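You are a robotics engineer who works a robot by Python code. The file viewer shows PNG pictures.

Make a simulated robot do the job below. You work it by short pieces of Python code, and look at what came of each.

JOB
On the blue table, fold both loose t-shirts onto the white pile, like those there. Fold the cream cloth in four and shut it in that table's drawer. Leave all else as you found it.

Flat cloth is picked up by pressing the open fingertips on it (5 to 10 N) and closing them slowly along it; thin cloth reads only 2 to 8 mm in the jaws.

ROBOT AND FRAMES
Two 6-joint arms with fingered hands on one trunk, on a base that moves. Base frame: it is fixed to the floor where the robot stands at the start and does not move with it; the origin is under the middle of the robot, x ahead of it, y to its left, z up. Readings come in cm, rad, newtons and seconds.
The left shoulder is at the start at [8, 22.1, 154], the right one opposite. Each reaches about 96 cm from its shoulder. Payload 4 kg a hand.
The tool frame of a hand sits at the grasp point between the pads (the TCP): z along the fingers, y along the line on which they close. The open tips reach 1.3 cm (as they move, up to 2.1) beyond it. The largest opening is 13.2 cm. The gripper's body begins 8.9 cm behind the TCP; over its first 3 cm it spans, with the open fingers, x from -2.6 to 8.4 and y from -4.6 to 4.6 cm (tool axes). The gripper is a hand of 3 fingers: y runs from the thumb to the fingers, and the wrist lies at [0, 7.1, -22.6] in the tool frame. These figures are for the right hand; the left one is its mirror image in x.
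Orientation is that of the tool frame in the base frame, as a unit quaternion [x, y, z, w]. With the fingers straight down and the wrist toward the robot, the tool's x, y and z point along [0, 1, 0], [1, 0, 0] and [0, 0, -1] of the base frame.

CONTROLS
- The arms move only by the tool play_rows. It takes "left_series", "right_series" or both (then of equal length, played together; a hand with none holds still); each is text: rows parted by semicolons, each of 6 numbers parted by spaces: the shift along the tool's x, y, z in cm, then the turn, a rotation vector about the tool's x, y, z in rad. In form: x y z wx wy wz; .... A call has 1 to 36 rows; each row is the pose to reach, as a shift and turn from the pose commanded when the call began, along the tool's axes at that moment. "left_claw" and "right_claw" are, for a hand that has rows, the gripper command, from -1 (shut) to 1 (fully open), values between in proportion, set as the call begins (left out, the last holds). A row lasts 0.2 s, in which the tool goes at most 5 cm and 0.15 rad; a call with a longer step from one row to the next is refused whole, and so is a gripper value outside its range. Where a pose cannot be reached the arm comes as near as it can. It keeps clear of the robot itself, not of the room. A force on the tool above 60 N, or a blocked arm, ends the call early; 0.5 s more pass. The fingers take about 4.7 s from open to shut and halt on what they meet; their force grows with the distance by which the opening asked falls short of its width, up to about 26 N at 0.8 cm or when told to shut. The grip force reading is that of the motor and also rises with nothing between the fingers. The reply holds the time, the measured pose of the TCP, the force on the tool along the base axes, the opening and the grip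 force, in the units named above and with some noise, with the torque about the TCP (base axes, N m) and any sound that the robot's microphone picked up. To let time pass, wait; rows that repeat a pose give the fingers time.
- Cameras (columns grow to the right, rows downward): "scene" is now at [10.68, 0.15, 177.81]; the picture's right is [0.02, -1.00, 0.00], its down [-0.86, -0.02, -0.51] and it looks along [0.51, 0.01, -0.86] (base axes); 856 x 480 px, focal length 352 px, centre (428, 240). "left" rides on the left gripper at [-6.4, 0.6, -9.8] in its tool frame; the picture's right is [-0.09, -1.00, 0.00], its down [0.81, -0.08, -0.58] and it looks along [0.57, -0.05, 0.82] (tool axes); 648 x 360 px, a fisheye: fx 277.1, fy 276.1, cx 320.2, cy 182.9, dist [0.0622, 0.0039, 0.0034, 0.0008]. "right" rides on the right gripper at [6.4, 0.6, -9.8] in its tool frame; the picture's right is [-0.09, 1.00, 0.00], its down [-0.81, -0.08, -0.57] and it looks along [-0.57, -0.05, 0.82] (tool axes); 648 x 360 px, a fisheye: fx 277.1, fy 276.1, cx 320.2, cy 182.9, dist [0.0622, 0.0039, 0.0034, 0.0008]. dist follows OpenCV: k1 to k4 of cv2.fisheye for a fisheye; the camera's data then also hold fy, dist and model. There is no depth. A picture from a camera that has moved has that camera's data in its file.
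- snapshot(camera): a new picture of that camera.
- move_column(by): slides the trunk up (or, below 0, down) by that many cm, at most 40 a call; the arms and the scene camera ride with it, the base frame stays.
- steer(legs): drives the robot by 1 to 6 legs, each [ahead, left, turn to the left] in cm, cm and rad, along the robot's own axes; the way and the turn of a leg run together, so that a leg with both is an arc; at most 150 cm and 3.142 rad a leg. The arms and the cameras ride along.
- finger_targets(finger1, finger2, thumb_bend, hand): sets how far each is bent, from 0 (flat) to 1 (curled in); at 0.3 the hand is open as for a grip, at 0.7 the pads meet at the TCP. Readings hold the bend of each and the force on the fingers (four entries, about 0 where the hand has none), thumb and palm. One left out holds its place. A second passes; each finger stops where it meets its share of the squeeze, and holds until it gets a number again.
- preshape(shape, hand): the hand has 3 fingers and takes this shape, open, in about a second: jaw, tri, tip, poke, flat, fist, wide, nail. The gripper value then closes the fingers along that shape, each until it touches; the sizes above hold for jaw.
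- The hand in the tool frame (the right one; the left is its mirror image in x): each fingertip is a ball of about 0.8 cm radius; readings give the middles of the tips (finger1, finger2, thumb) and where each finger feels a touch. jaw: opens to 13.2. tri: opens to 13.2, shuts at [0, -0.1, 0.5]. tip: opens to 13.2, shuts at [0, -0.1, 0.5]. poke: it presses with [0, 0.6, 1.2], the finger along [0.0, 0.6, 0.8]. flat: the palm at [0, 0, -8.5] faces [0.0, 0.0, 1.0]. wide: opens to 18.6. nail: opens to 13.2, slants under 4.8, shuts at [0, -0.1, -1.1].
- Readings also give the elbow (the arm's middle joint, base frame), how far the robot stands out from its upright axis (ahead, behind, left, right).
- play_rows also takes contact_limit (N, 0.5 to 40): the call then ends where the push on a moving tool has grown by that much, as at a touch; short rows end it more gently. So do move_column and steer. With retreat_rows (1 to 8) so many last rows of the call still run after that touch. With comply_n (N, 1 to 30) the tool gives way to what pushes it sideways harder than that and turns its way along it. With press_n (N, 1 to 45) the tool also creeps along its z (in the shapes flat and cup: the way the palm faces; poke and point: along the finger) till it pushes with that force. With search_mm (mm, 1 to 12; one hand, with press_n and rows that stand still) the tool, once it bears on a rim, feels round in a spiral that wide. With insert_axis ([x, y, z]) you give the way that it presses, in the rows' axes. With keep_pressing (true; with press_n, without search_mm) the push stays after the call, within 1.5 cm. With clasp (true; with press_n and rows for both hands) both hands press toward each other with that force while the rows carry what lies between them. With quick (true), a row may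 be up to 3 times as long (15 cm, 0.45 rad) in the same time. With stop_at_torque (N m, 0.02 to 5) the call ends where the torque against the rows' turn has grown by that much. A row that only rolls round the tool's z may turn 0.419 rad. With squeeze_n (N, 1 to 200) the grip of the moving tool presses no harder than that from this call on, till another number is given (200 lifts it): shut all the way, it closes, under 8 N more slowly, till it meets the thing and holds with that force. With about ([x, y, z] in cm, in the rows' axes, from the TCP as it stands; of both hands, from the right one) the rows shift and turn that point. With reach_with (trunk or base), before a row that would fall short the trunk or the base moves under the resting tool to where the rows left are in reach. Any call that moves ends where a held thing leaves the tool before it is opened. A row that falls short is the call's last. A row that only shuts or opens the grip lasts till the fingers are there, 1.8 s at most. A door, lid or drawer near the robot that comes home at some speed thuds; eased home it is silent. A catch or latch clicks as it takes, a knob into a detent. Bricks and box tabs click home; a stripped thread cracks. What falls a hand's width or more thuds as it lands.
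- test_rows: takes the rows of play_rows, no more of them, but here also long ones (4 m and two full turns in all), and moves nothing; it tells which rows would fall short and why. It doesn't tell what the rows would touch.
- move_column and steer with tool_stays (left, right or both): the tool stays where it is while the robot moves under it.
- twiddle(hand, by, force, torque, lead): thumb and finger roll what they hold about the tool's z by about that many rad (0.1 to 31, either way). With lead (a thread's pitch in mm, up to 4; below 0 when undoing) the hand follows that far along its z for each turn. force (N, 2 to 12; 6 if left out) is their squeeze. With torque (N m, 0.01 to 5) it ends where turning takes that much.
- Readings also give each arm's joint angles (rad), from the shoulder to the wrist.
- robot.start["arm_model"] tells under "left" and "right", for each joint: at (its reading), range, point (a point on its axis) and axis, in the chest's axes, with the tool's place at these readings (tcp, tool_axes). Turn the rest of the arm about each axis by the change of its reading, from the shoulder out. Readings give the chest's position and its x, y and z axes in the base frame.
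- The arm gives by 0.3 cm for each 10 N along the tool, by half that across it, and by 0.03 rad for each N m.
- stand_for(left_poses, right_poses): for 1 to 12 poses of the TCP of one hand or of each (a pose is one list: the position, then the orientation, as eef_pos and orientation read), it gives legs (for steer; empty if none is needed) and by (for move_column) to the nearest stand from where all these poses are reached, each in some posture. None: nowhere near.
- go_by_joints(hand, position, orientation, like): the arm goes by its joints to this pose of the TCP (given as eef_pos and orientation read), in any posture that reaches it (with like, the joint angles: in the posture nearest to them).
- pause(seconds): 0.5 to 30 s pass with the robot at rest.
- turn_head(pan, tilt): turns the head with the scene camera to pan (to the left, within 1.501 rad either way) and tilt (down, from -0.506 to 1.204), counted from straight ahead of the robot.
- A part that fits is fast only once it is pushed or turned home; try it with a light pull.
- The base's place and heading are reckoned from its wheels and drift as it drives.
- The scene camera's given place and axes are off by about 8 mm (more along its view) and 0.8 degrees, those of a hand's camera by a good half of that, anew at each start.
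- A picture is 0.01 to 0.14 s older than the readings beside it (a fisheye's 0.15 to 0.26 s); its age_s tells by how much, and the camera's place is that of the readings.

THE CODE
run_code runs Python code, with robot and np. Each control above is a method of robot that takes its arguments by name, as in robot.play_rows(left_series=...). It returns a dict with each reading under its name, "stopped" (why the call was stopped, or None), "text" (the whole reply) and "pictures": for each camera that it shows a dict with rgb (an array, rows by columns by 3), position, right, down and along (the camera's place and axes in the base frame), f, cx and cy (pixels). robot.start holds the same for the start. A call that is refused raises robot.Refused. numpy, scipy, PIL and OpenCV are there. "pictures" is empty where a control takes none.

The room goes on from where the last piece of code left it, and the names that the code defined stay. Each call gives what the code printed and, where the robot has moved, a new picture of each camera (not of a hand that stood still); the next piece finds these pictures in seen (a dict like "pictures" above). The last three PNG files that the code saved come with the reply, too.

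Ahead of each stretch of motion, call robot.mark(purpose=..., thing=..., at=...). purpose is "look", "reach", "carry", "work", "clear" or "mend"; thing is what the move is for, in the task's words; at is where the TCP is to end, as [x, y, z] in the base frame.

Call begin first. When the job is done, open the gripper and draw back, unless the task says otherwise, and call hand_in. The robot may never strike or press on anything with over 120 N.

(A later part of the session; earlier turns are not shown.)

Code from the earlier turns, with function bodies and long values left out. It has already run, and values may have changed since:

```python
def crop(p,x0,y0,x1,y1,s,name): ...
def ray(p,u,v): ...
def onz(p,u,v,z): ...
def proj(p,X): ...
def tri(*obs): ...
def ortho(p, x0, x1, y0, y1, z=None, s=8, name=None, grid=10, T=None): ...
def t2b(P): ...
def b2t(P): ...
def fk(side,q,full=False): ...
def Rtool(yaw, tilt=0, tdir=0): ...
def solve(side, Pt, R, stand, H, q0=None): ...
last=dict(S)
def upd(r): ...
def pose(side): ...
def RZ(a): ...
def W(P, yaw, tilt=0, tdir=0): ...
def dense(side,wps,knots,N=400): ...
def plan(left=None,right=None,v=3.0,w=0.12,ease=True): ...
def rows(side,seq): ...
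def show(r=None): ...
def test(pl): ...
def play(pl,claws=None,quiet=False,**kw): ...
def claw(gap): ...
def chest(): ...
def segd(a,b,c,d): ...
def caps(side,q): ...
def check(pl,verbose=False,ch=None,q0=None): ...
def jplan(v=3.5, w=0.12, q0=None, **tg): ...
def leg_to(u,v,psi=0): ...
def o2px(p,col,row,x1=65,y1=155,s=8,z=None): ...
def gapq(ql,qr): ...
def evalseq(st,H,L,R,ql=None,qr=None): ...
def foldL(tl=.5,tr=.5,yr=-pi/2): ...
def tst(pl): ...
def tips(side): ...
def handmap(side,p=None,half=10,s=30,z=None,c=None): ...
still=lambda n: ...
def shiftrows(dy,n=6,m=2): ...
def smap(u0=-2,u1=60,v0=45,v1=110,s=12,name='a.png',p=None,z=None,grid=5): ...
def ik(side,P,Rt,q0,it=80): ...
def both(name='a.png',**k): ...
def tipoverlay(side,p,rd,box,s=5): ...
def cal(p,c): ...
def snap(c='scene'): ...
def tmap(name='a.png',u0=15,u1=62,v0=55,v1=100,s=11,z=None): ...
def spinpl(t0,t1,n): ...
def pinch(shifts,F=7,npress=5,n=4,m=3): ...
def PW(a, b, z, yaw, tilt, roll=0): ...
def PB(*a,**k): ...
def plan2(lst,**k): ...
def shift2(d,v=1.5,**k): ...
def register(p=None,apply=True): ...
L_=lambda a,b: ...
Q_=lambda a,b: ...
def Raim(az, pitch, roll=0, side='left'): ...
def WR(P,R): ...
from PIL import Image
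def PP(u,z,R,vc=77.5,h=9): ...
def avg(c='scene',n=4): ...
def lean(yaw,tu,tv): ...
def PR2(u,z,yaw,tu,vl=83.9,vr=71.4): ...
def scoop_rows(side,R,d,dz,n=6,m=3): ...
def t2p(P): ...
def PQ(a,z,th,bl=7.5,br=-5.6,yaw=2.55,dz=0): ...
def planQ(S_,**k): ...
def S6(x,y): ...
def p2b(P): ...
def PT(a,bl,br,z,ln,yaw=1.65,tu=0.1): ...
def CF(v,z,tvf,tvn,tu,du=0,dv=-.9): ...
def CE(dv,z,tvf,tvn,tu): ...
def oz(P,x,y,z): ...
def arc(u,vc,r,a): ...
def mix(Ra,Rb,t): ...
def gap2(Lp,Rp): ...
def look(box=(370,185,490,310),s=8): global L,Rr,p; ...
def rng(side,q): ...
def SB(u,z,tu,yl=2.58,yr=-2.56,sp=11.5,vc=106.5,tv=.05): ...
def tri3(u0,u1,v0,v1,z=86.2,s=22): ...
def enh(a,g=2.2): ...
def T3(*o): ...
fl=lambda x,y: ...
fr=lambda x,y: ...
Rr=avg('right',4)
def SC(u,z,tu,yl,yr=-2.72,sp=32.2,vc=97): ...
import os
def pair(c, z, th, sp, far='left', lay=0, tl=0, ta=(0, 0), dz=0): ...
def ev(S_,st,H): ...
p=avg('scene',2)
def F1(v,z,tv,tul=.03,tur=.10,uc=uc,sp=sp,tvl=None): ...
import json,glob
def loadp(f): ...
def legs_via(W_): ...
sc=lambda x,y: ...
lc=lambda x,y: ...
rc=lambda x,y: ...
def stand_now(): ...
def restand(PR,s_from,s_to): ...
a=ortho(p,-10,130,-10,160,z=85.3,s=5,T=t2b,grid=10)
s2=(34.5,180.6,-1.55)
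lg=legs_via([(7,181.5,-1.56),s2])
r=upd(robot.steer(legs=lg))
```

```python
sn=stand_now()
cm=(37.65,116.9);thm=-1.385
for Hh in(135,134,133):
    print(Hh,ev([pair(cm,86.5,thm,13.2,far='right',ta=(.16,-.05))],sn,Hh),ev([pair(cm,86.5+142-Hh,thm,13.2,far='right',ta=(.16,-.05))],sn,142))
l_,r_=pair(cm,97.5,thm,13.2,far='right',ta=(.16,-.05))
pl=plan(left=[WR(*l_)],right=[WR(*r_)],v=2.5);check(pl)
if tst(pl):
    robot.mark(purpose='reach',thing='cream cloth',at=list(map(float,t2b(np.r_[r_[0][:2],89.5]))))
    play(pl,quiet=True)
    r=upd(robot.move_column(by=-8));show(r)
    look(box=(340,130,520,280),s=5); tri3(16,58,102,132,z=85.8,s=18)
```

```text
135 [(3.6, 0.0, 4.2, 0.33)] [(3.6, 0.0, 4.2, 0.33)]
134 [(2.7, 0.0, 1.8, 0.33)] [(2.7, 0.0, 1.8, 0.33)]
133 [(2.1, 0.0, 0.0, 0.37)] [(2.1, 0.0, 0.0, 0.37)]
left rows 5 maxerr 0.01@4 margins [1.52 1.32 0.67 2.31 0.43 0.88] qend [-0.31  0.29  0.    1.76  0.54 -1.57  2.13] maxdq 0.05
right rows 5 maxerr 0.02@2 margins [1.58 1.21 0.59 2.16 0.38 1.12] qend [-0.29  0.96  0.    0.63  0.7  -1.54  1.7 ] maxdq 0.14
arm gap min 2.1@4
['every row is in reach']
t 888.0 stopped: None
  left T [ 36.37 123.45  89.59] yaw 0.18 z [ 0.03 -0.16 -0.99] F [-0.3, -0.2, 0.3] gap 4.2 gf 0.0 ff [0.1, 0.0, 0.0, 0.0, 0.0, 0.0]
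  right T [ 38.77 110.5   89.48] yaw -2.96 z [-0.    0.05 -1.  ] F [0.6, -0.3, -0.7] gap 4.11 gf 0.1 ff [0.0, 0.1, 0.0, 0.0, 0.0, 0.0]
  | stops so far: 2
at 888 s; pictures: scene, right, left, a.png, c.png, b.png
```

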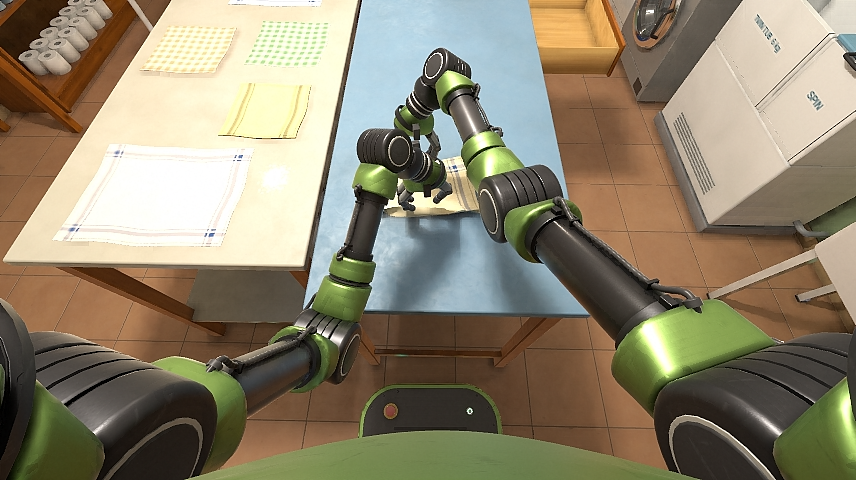

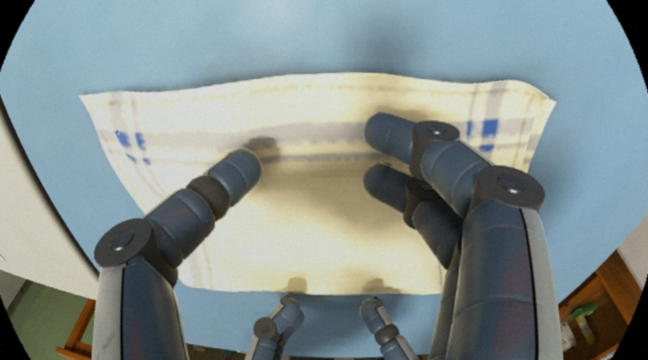

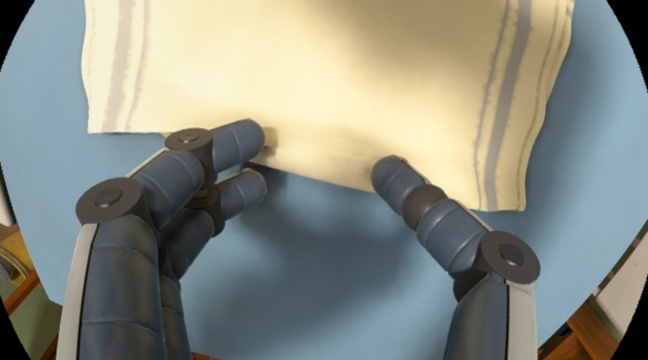

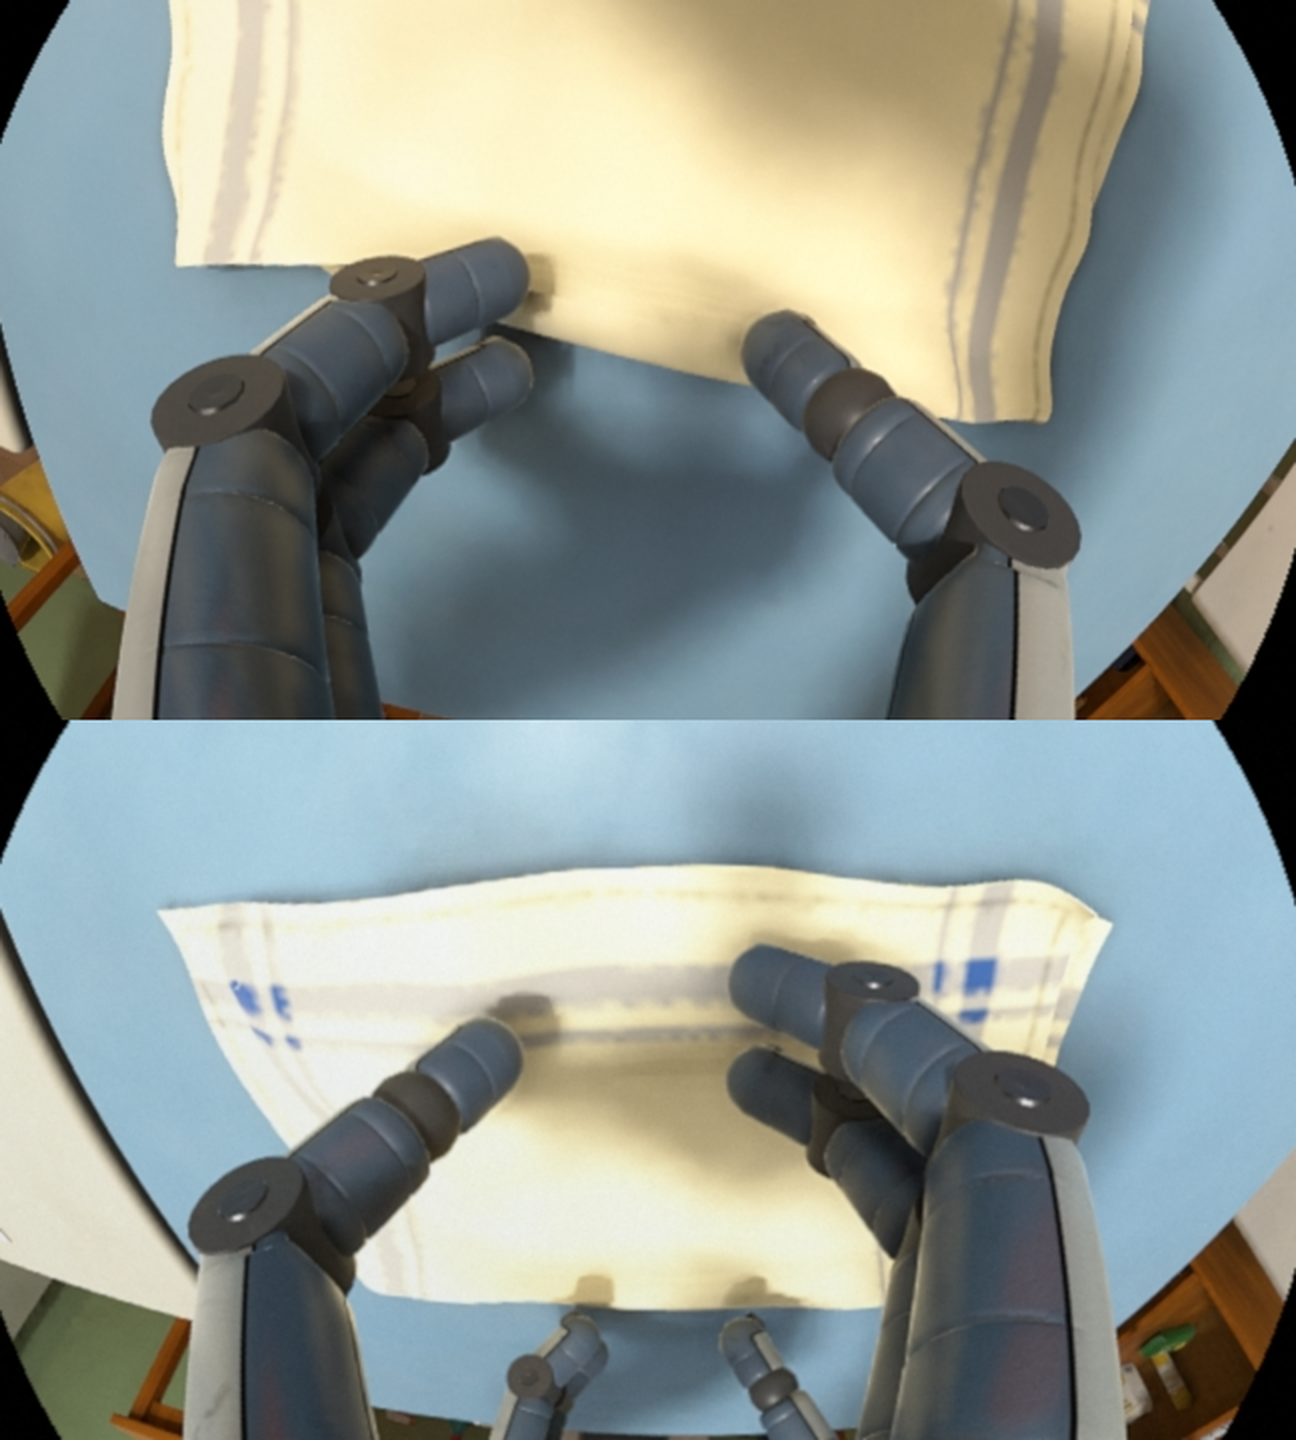

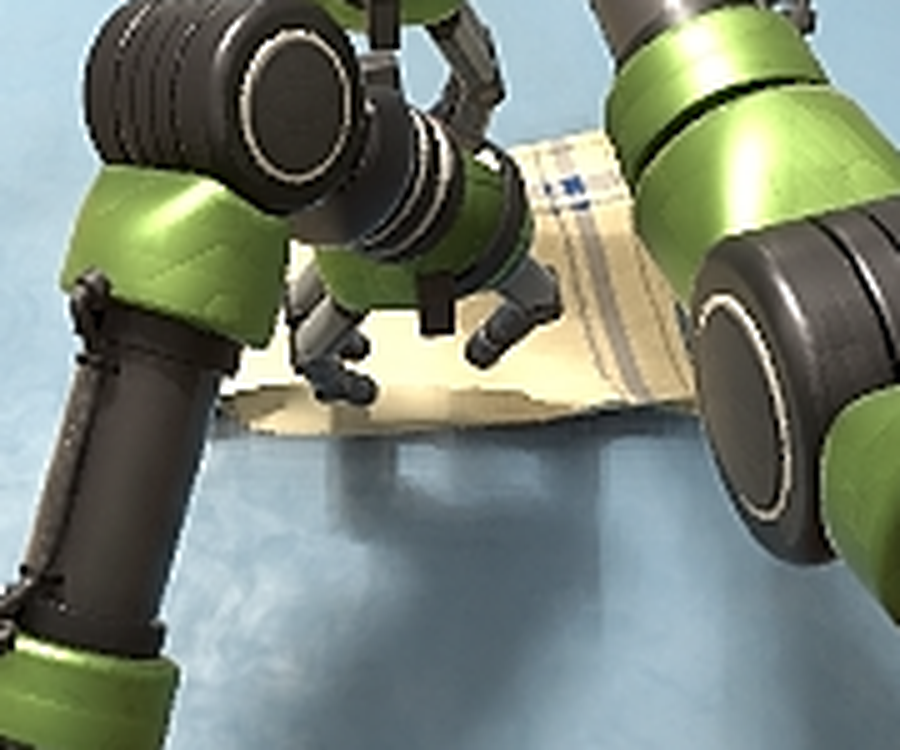

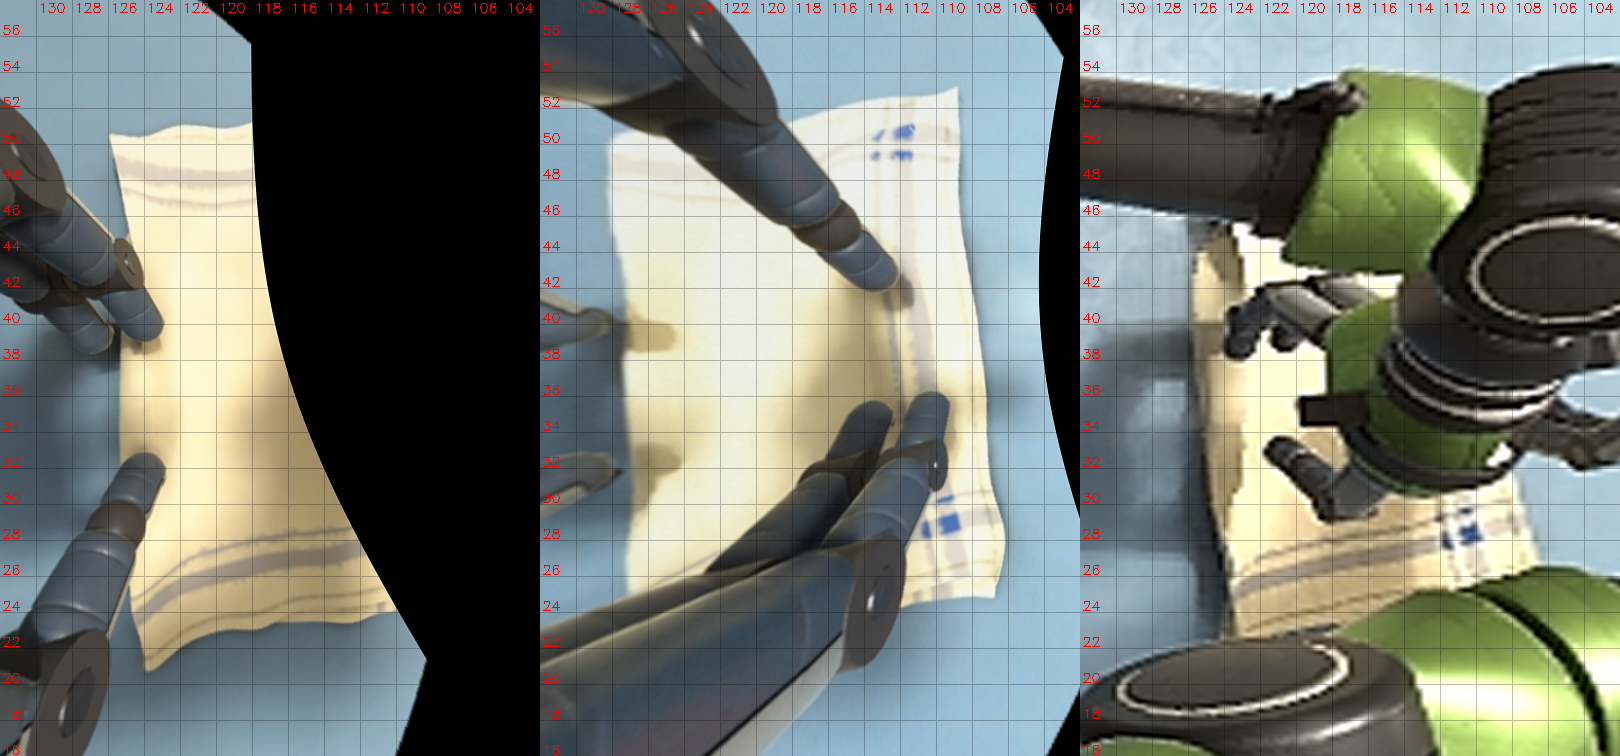

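```python
def leanl(yaw,ta,tl,th):
    a=np.array([np.cos(th),np.sin(th)]);n=np.array([-a[1],a[0]]);t=ta*a+tl*n;return lean(yaw,t[0],t[1])
RL2=leanl(.11,.19,.05,.11-np.pi/2);RR2=leanl(np.pi+.14,0,-.02,.14-np.pi/2)
PL2=np.array([36.55,123.25,86.9]);PR2=np.array([39.2,110.5,86.9])
for s,R_ in(('left',RL2),('right',RR2)): print(s,[round(float((R_@np.array(t))[2]),2) for t in last[s+'_fingertips']])
pl2=plan(left=[WR(PL2-[0,0,.5],RL2)],right=[WR(PR2-[0,0,.5],RR2)],v=1.1);check(pl2)
if tst(pl2):
    pl=plan(left=[WR(PL2+[0,0,.1],RL2)],right=[WR(PR2,RR2)],v=1.0)
    robot.mark(purpose='reach',thing='cream cloth',at=list(map(float,t2b(PR2))))
    play(pl)
    look(box=(340,130,520,280),s=5)
```

```text
left [-0.14, -0.51, -0.46]
right [-0.54, -0.43, -0.53]
left rows 5 maxerr 0.01@2 margins [1.55 1.43 0.81 2.32 0.44 0.9 ] qend [-0.32  0.28  0.    1.7   0.52 -1.53  2.01] maxdq 0.03
right rows 5 maxerr 0.01@2 margins [1.56 1.22 0.61 2.16 0.48 1.3 ] qend [-0.3   0.9   0.    0.65  0.67 -1.44  1.7 ] maxdq 0.03
arm gap min 1.6@4
['every row is in reach']
t 889.6 stopped: None
  left T [ 36.56 123.3   86.93] yaw 0.12 z [ 0.08 -0.18 -0.98] F [-0.5, -0.1, 0.6] gap 4.2 gf 0.0 ff [0.0, 0.0, 0.0, 0.0, 0.0, 0.0]
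  right T [ 39.22 110.49  86.92] yaw -2.99 z [-0.02 -0.   -1.  ] F [-0.4, -0.1, 0.1] gap 4.11 gf 0.1 ff [0.0, 0.0, 0.0, 0.0, 0.0, 0.1]
  | left joints allow a turn about the tool's z of: [0.698, -0.873] | right joints allow a turn about the tool's z of: [1.047, -0.175] | stops so far: 2
at 890 s; pictures: scene, right, left, a.png, c.png
```

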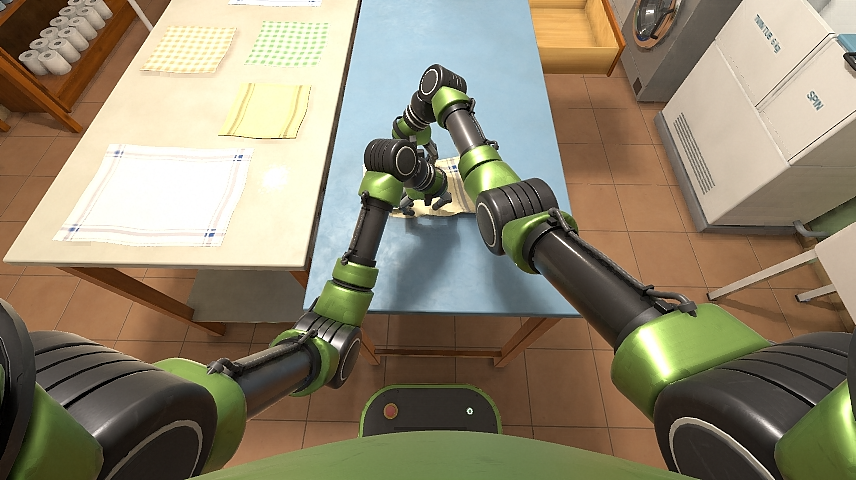

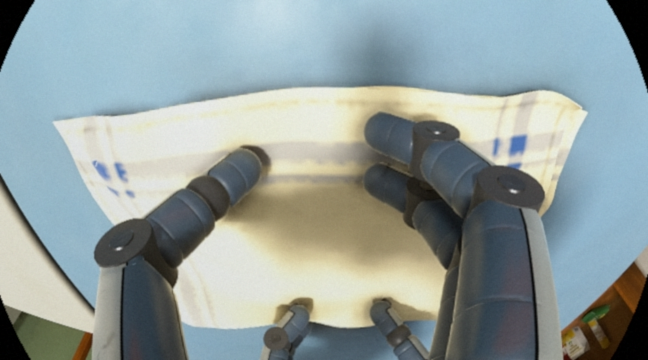

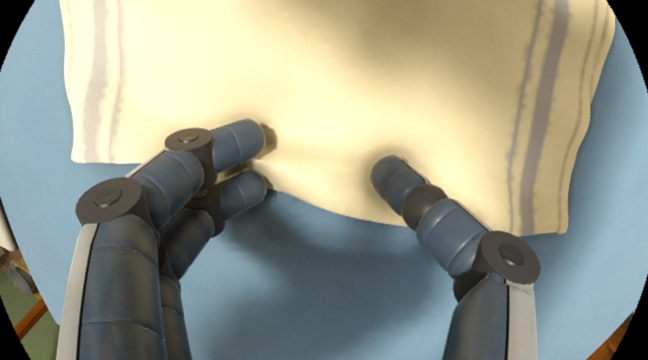

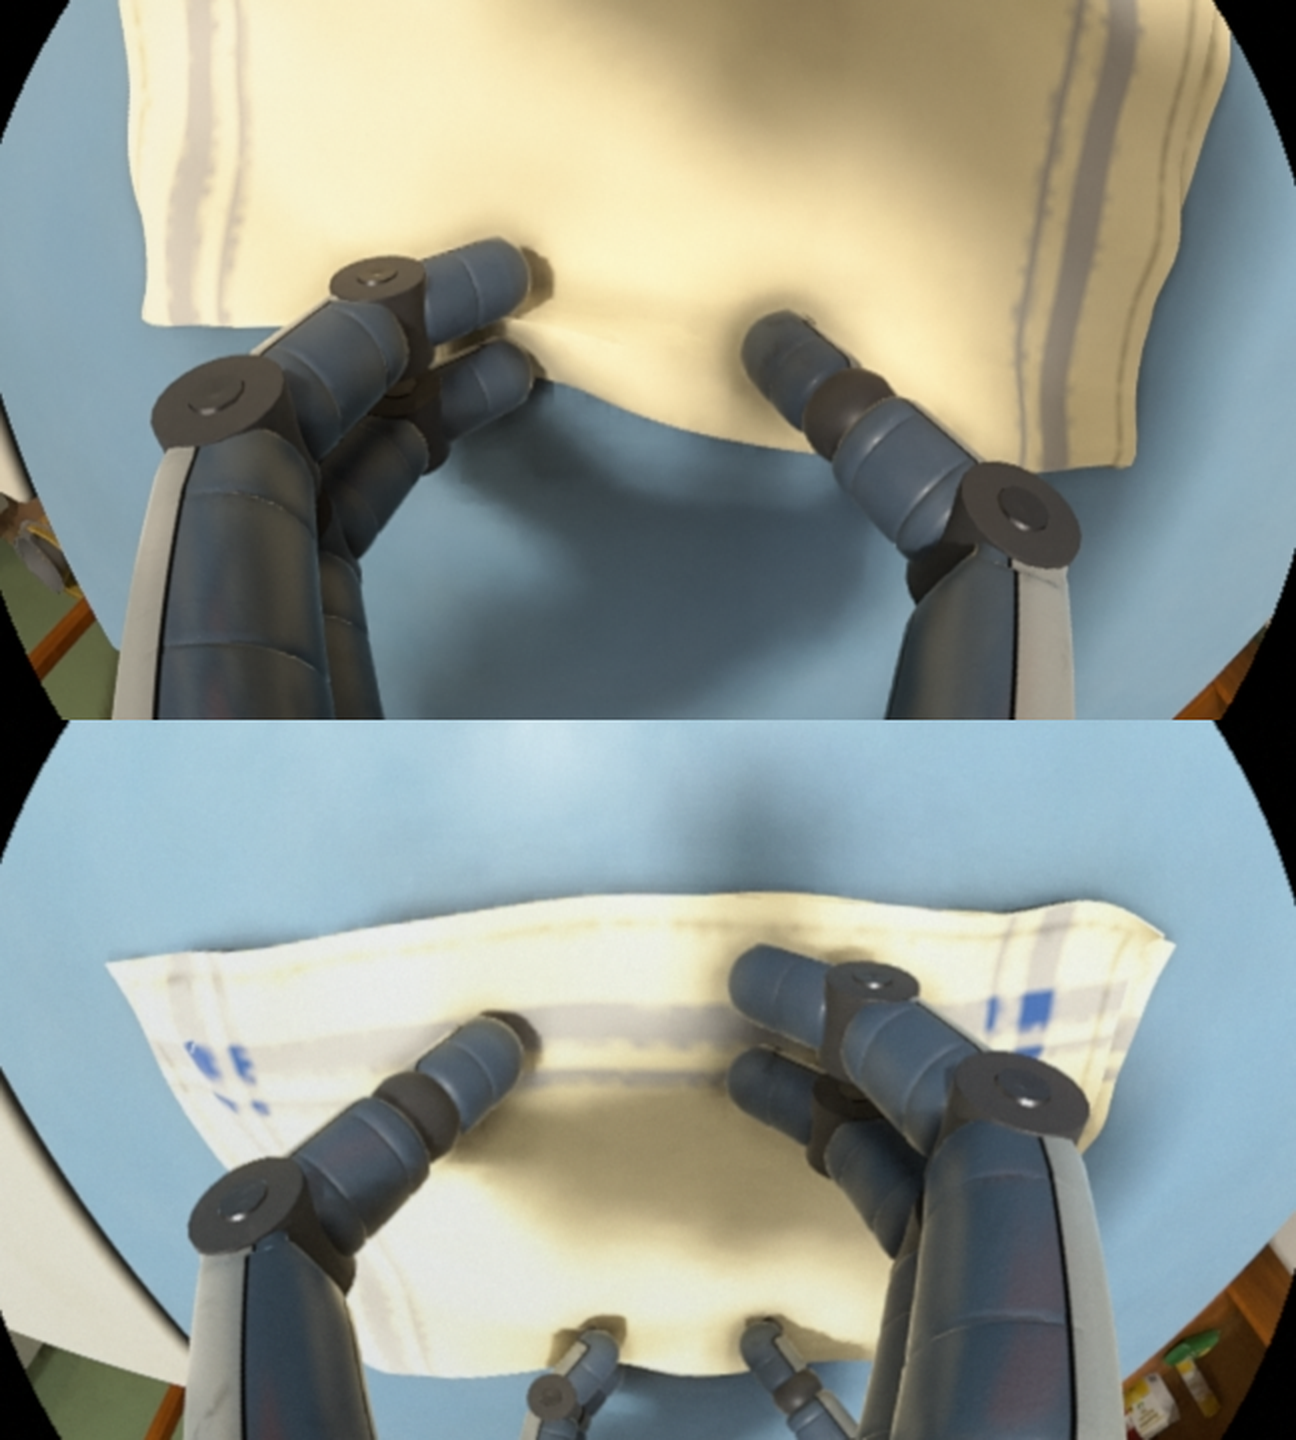

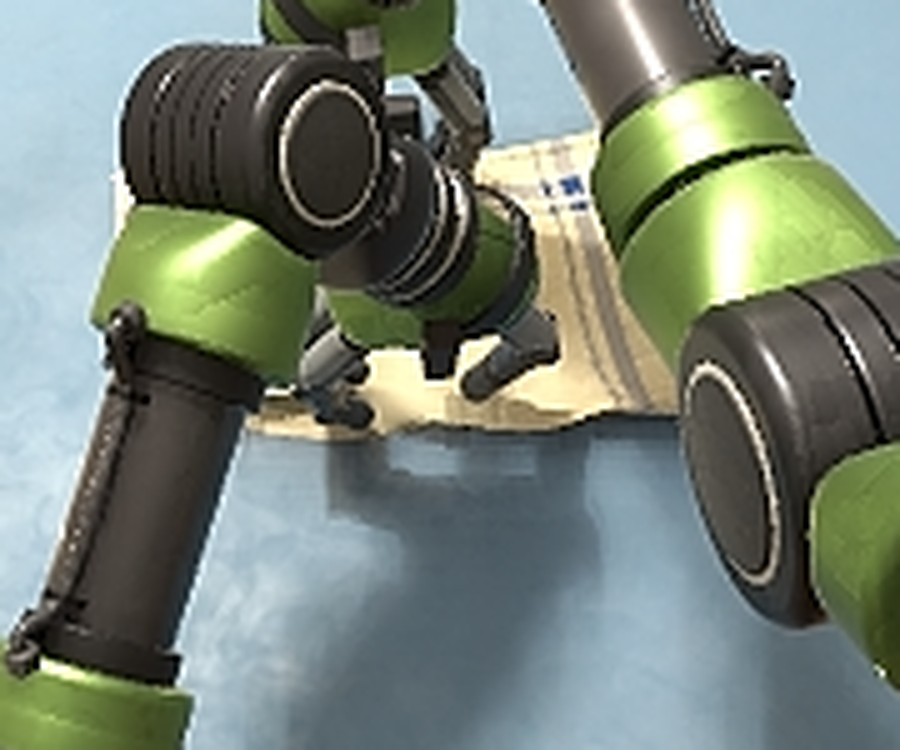

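```python
robot.mark(purpose='work',thing='cream cloth',at=list(map(float,t2b(PR2-[0,0,.3]))))
pinch(dict(left=0,right=0),F=8,npress=5,n=7,m=3)
look(box=(340,130,520,280),s=5)
```

```text
pressed [('left', 86.64, [-1.2, 1.3, 6.9]), ('right', 86.6, [-0.7, 1.4, 9.7])]
t 896.2 stopped: None
  left T [ 36.64 123.01  86.67] yaw 0.12 z [ 0.08 -0.19 -0.98] F [2.4, -1.8, 8.4] gap 0.0 gf 26.1 ff [0.1, 0.8, 0.0, 0.1, 0.0, 0.1]
  right T [ 39.23 110.48  86.5 ] yaw -2.99 z [-0.01 -0.01 -1.  ] F [-0.4, 1.6, 8.4] gap 0.15 gf 25.7 ff [0.0, 0.0, 0.1, 0.1, 0.0, 0.1]
  | left_mean force: [2.38, -1.97, 7.94] | left_touch: [-, [1.56, 0.24, 1.38], -] | right_mean force: [-0.48, 1.56, 7.97] | left joints allow a turn about the tool's z of: [0.698, -0.873] | right joints allow a turn about the tool's z of: [1.047, -0.175] | stops so far: 2
at 896 s; pictures: scene, right, left, a.png, c.png
```

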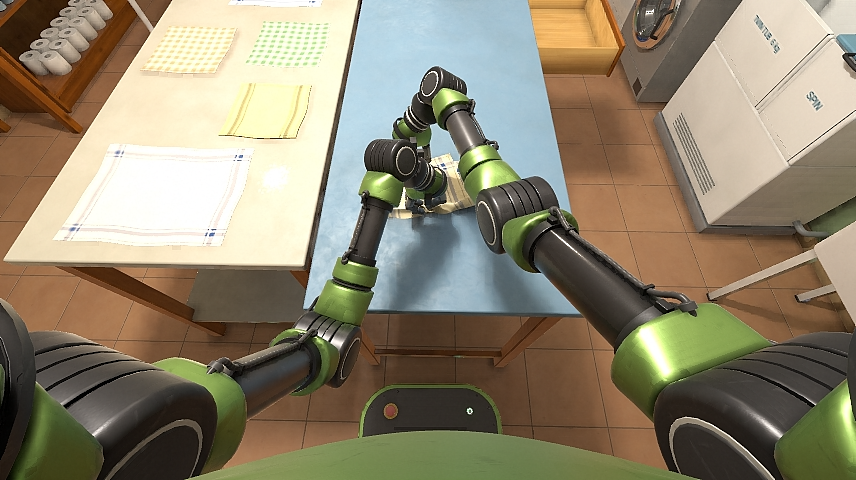

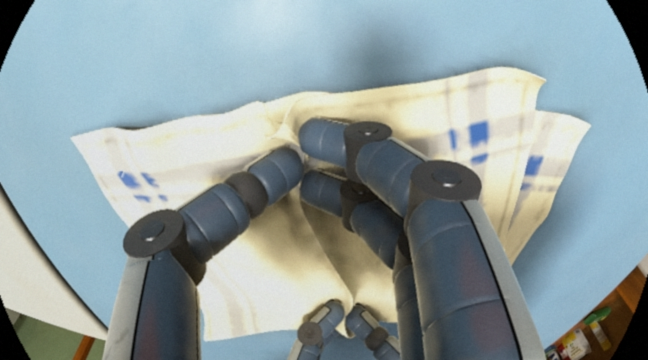

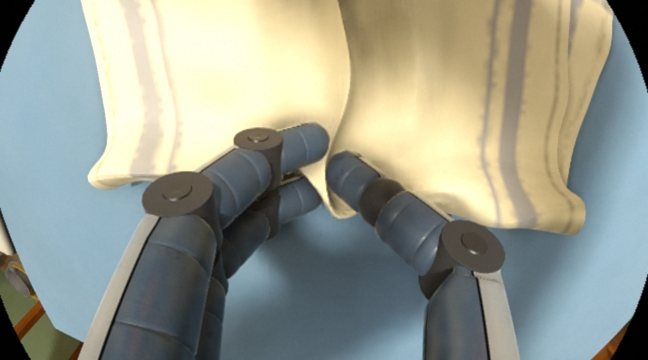

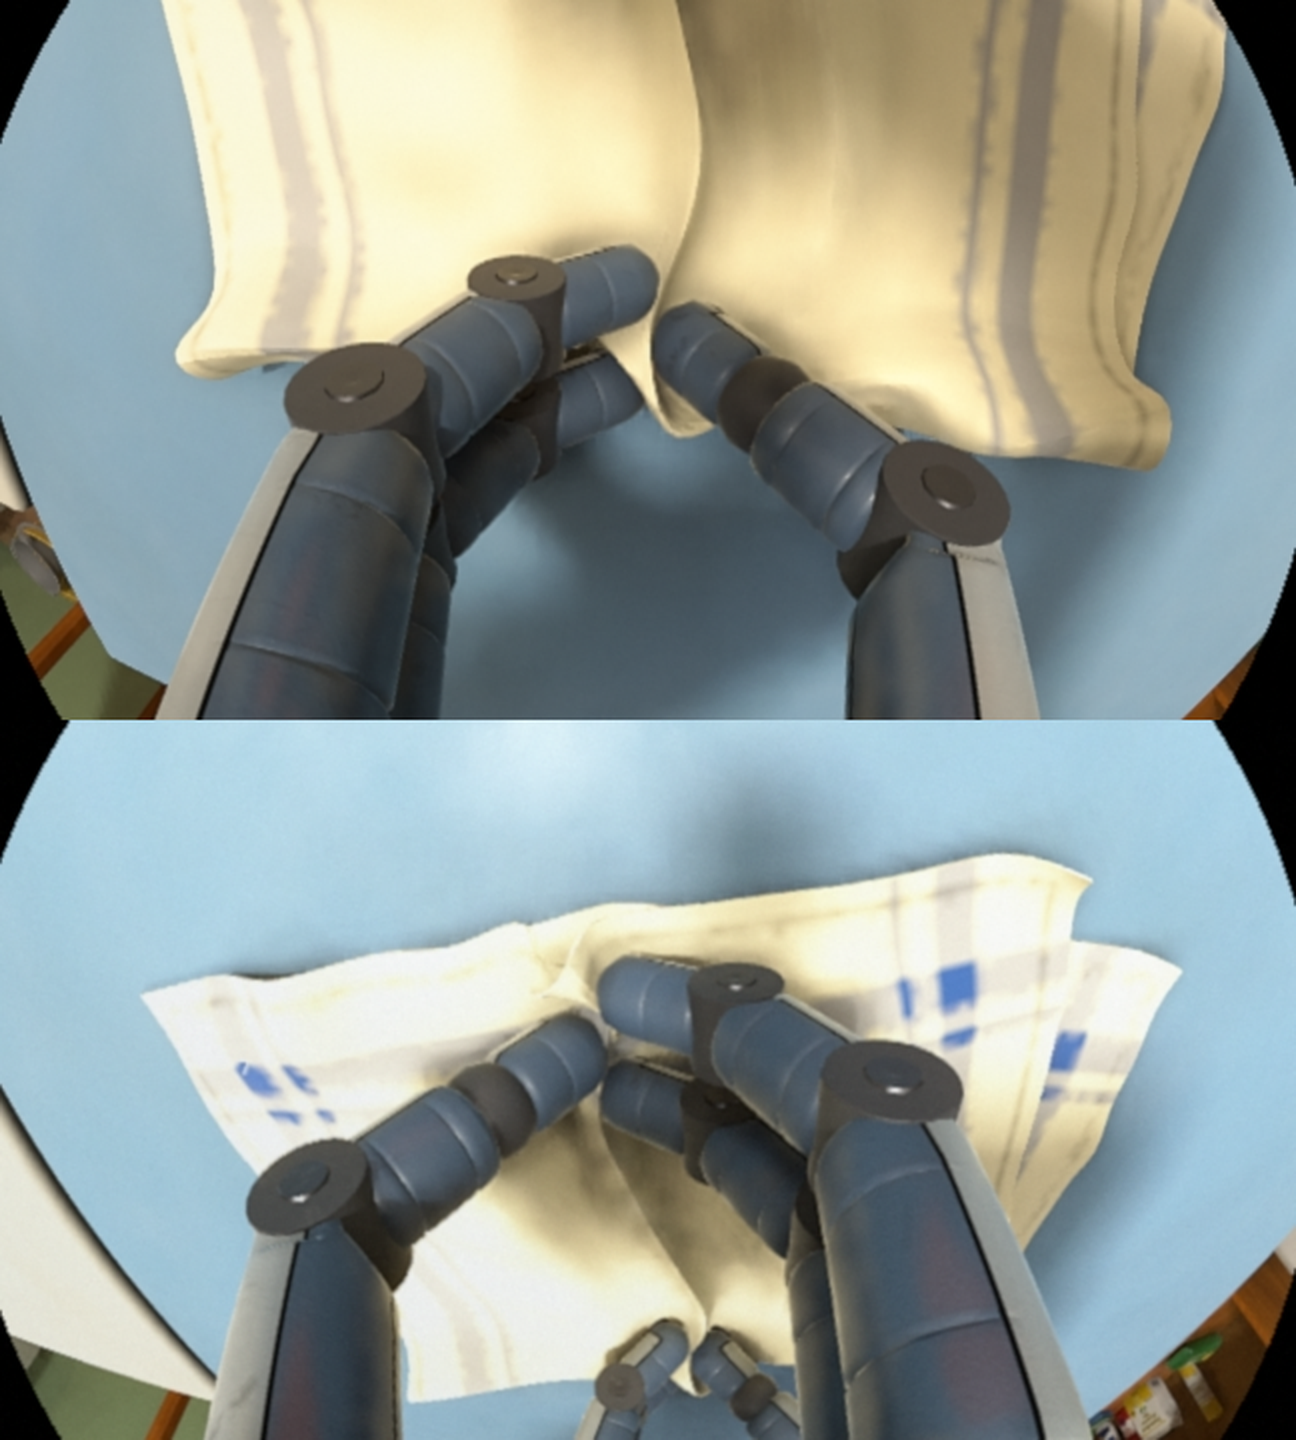

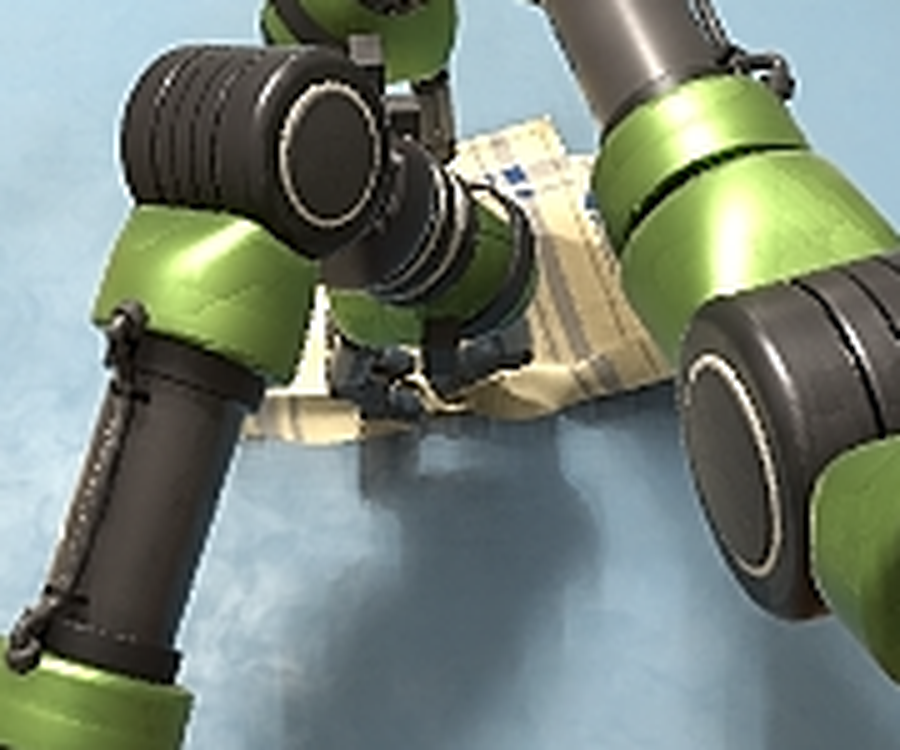

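```python
Pl,Rl=pose('left');Pr,Rr_=pose('right')
robot.mark(purpose='work',thing='cream cloth',at=list(map(float,Pr+[0,0,2.5])))
pl=plan(left=[(Pl+[0,0,2.5],Rl)],right=[(Pr+[0,0,2.6],Rr_)],v=.8)
play(pl)
look(box=(340,130,520,280),s=5)
Image.fromarray(enh(Rr['rgb'],3)[30:230,40:620].astype(np.uint8)).resize((1740,600),Image.LANCZOS).save('b.png')
```

```text
t 898.0 stopped: None
  left T [ 36.64 123.07  88.7 ] yaw 0.12 z [ 0.08 -0.18 -0.98] F [0.6, -1.4, 0.1] gap 0.0 gf 11.7 ff [0.1, 0.1, 0.0, 0.0, 0.0, 0.0]
  right T [ 39.25 110.51  88.64] yaw -2.99 z [-0.02 -0.   -1.  ] F [-0.4, 1.2, -0.9] gap 0.09 gf 26.1 ff [0.1, 0.0, 0.0, 0.0, 0.1, 0.0]
  | left joints allow a turn about the tool's z of: [0.698, -0.873] | right joints allow a turn about the tool's z of: [0.873, -0.349] | stops so far: 2
at 898 s; pictures: scene, right, left, a.png, c.png, b.png
```

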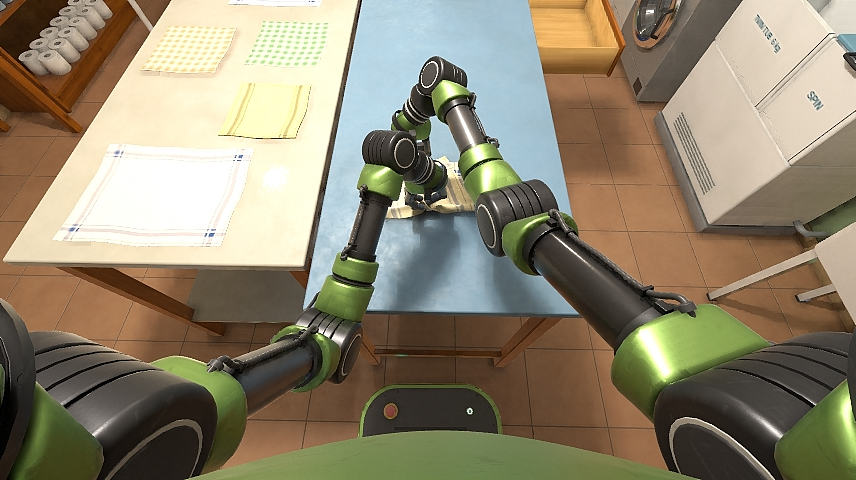

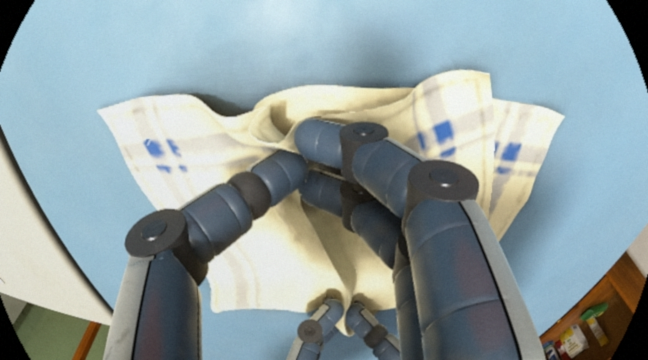

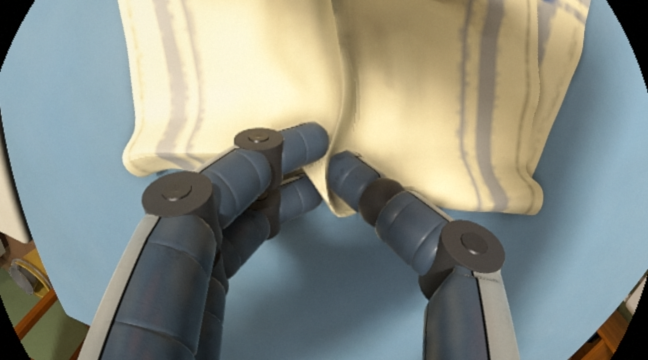

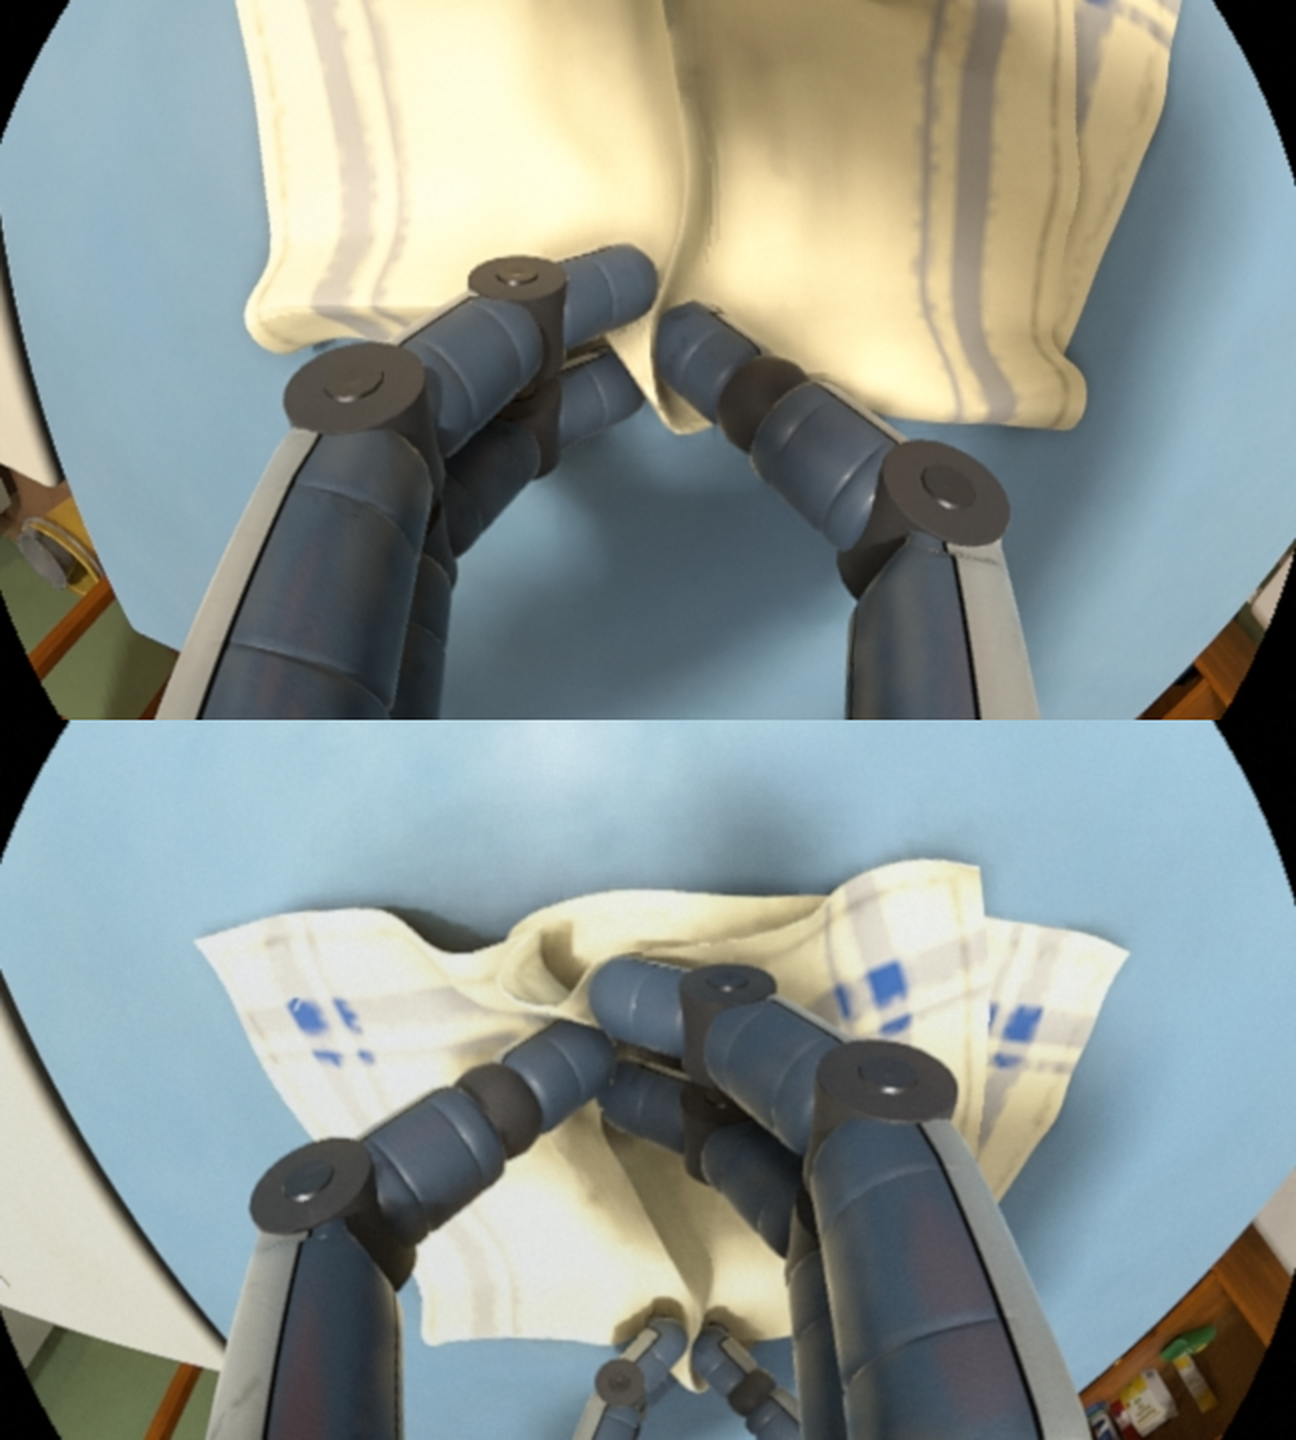

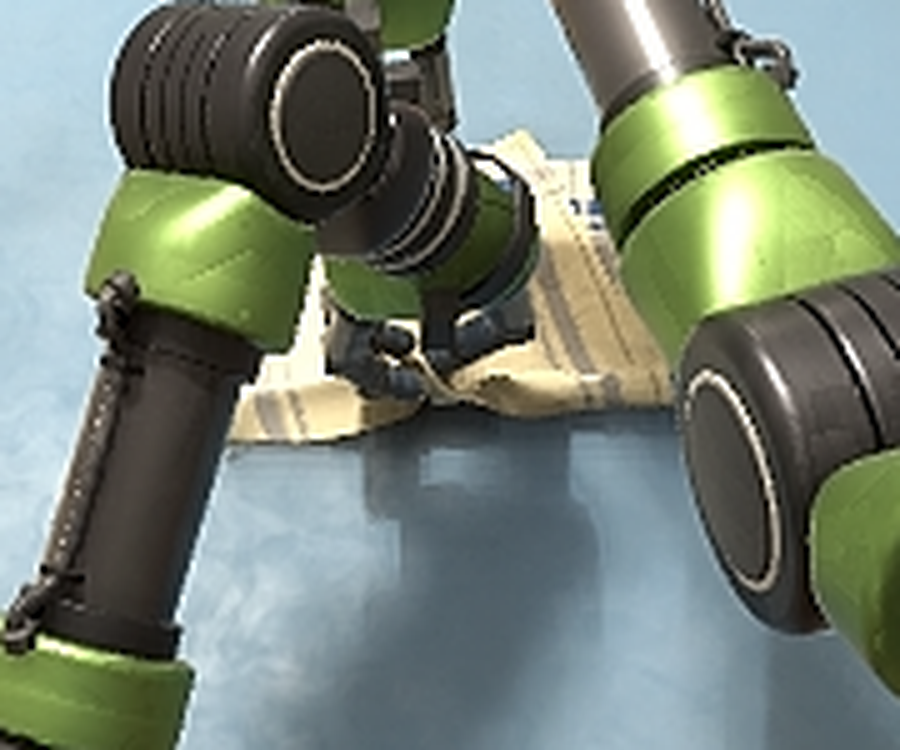

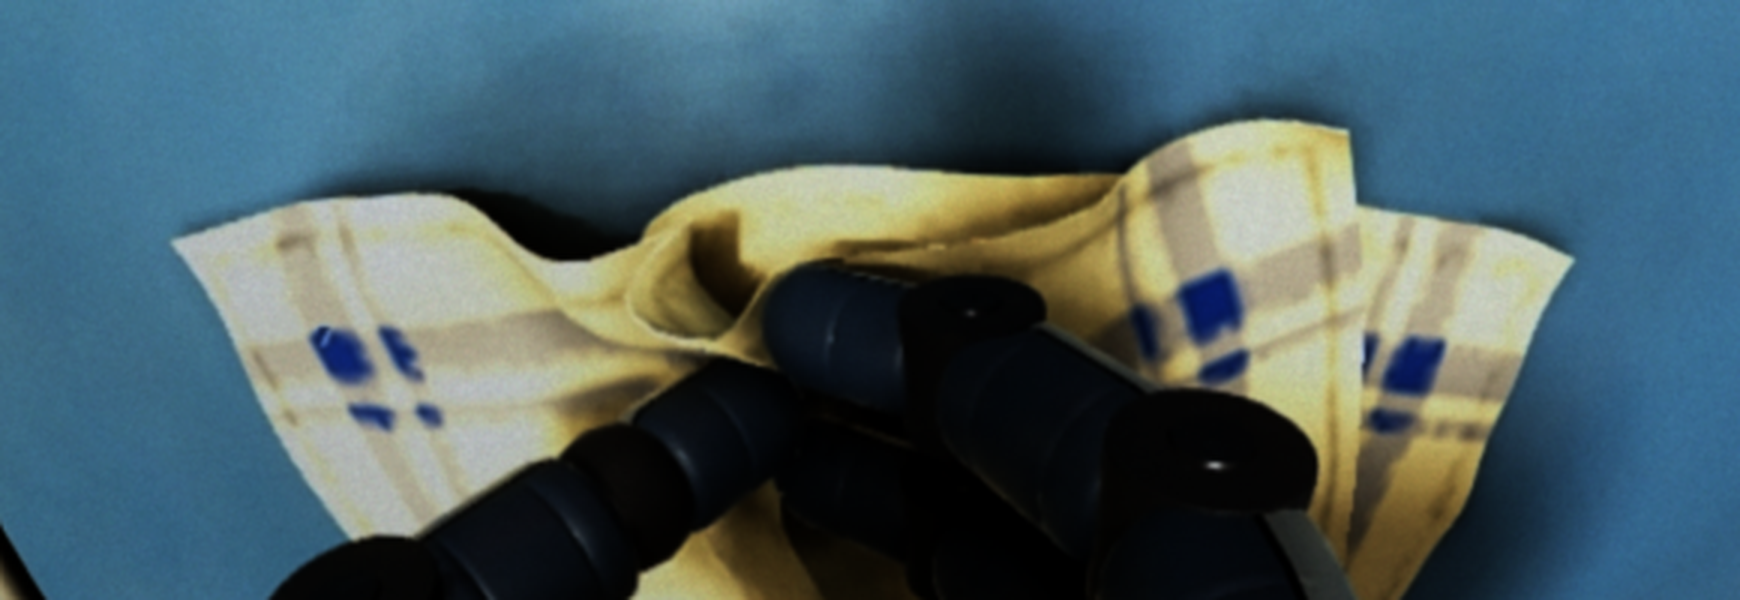

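```python
fs=sorted(glob.glob('pics/*_right.json'),key=lambda f:int(os.path.basename(f).split('_')[0]))[-14:]
for f in fs:
    d=json.load(open(f));print(f,np.round(b2t(np.array(d['position'],float)),1))
def lp(f):
    d=loadp(f)
    for k in('position','right','down','along'): d[k]=np.array(d[k],float)
    return d
rs=[lp(f) for f in fs]
sel=[rs[-7],rs[-4],Rr]
Image.fromarray(np.hstack([enh(ortho(P_,18,56,102,130,s=20,T=t2b,z=85.8,grid=2),2).astype(np.uint8) for P_ in sel])).save('b.png')
```

```text
pics/1434_right.json [ 36.8 108.8 105.1]
pics/1438_right.json [ 36.8 108.8 105.1]
pics/1444_right.json [ 39.5 103.6  99. ]
pics/1445_right.json [ 39.5 103.6  99. ]
pics/1449_right.json [ 39.5 103.6  99. ]
pics/1454_right.json [ 39.8 104.   96.8]
pics/1455_right.json [ 39.8 104.   96.8]
pics/1459_right.json [ 39.8 104.   96.8]
pics/1464_right.json [ 39.8 104.   96.4]
pics/1465_right.json [ 39.8 104.   96.4]
pics/1469_right.json [ 39.8 104.   96.4]
pics/1473_right.json [ 39.9 104.   98.5]
pics/1474_right.json [ 39.9 104.   98.5]
pics/1478_right.json [ 39.9 104.   98.5]
at 898 s; pictures: b.png
```

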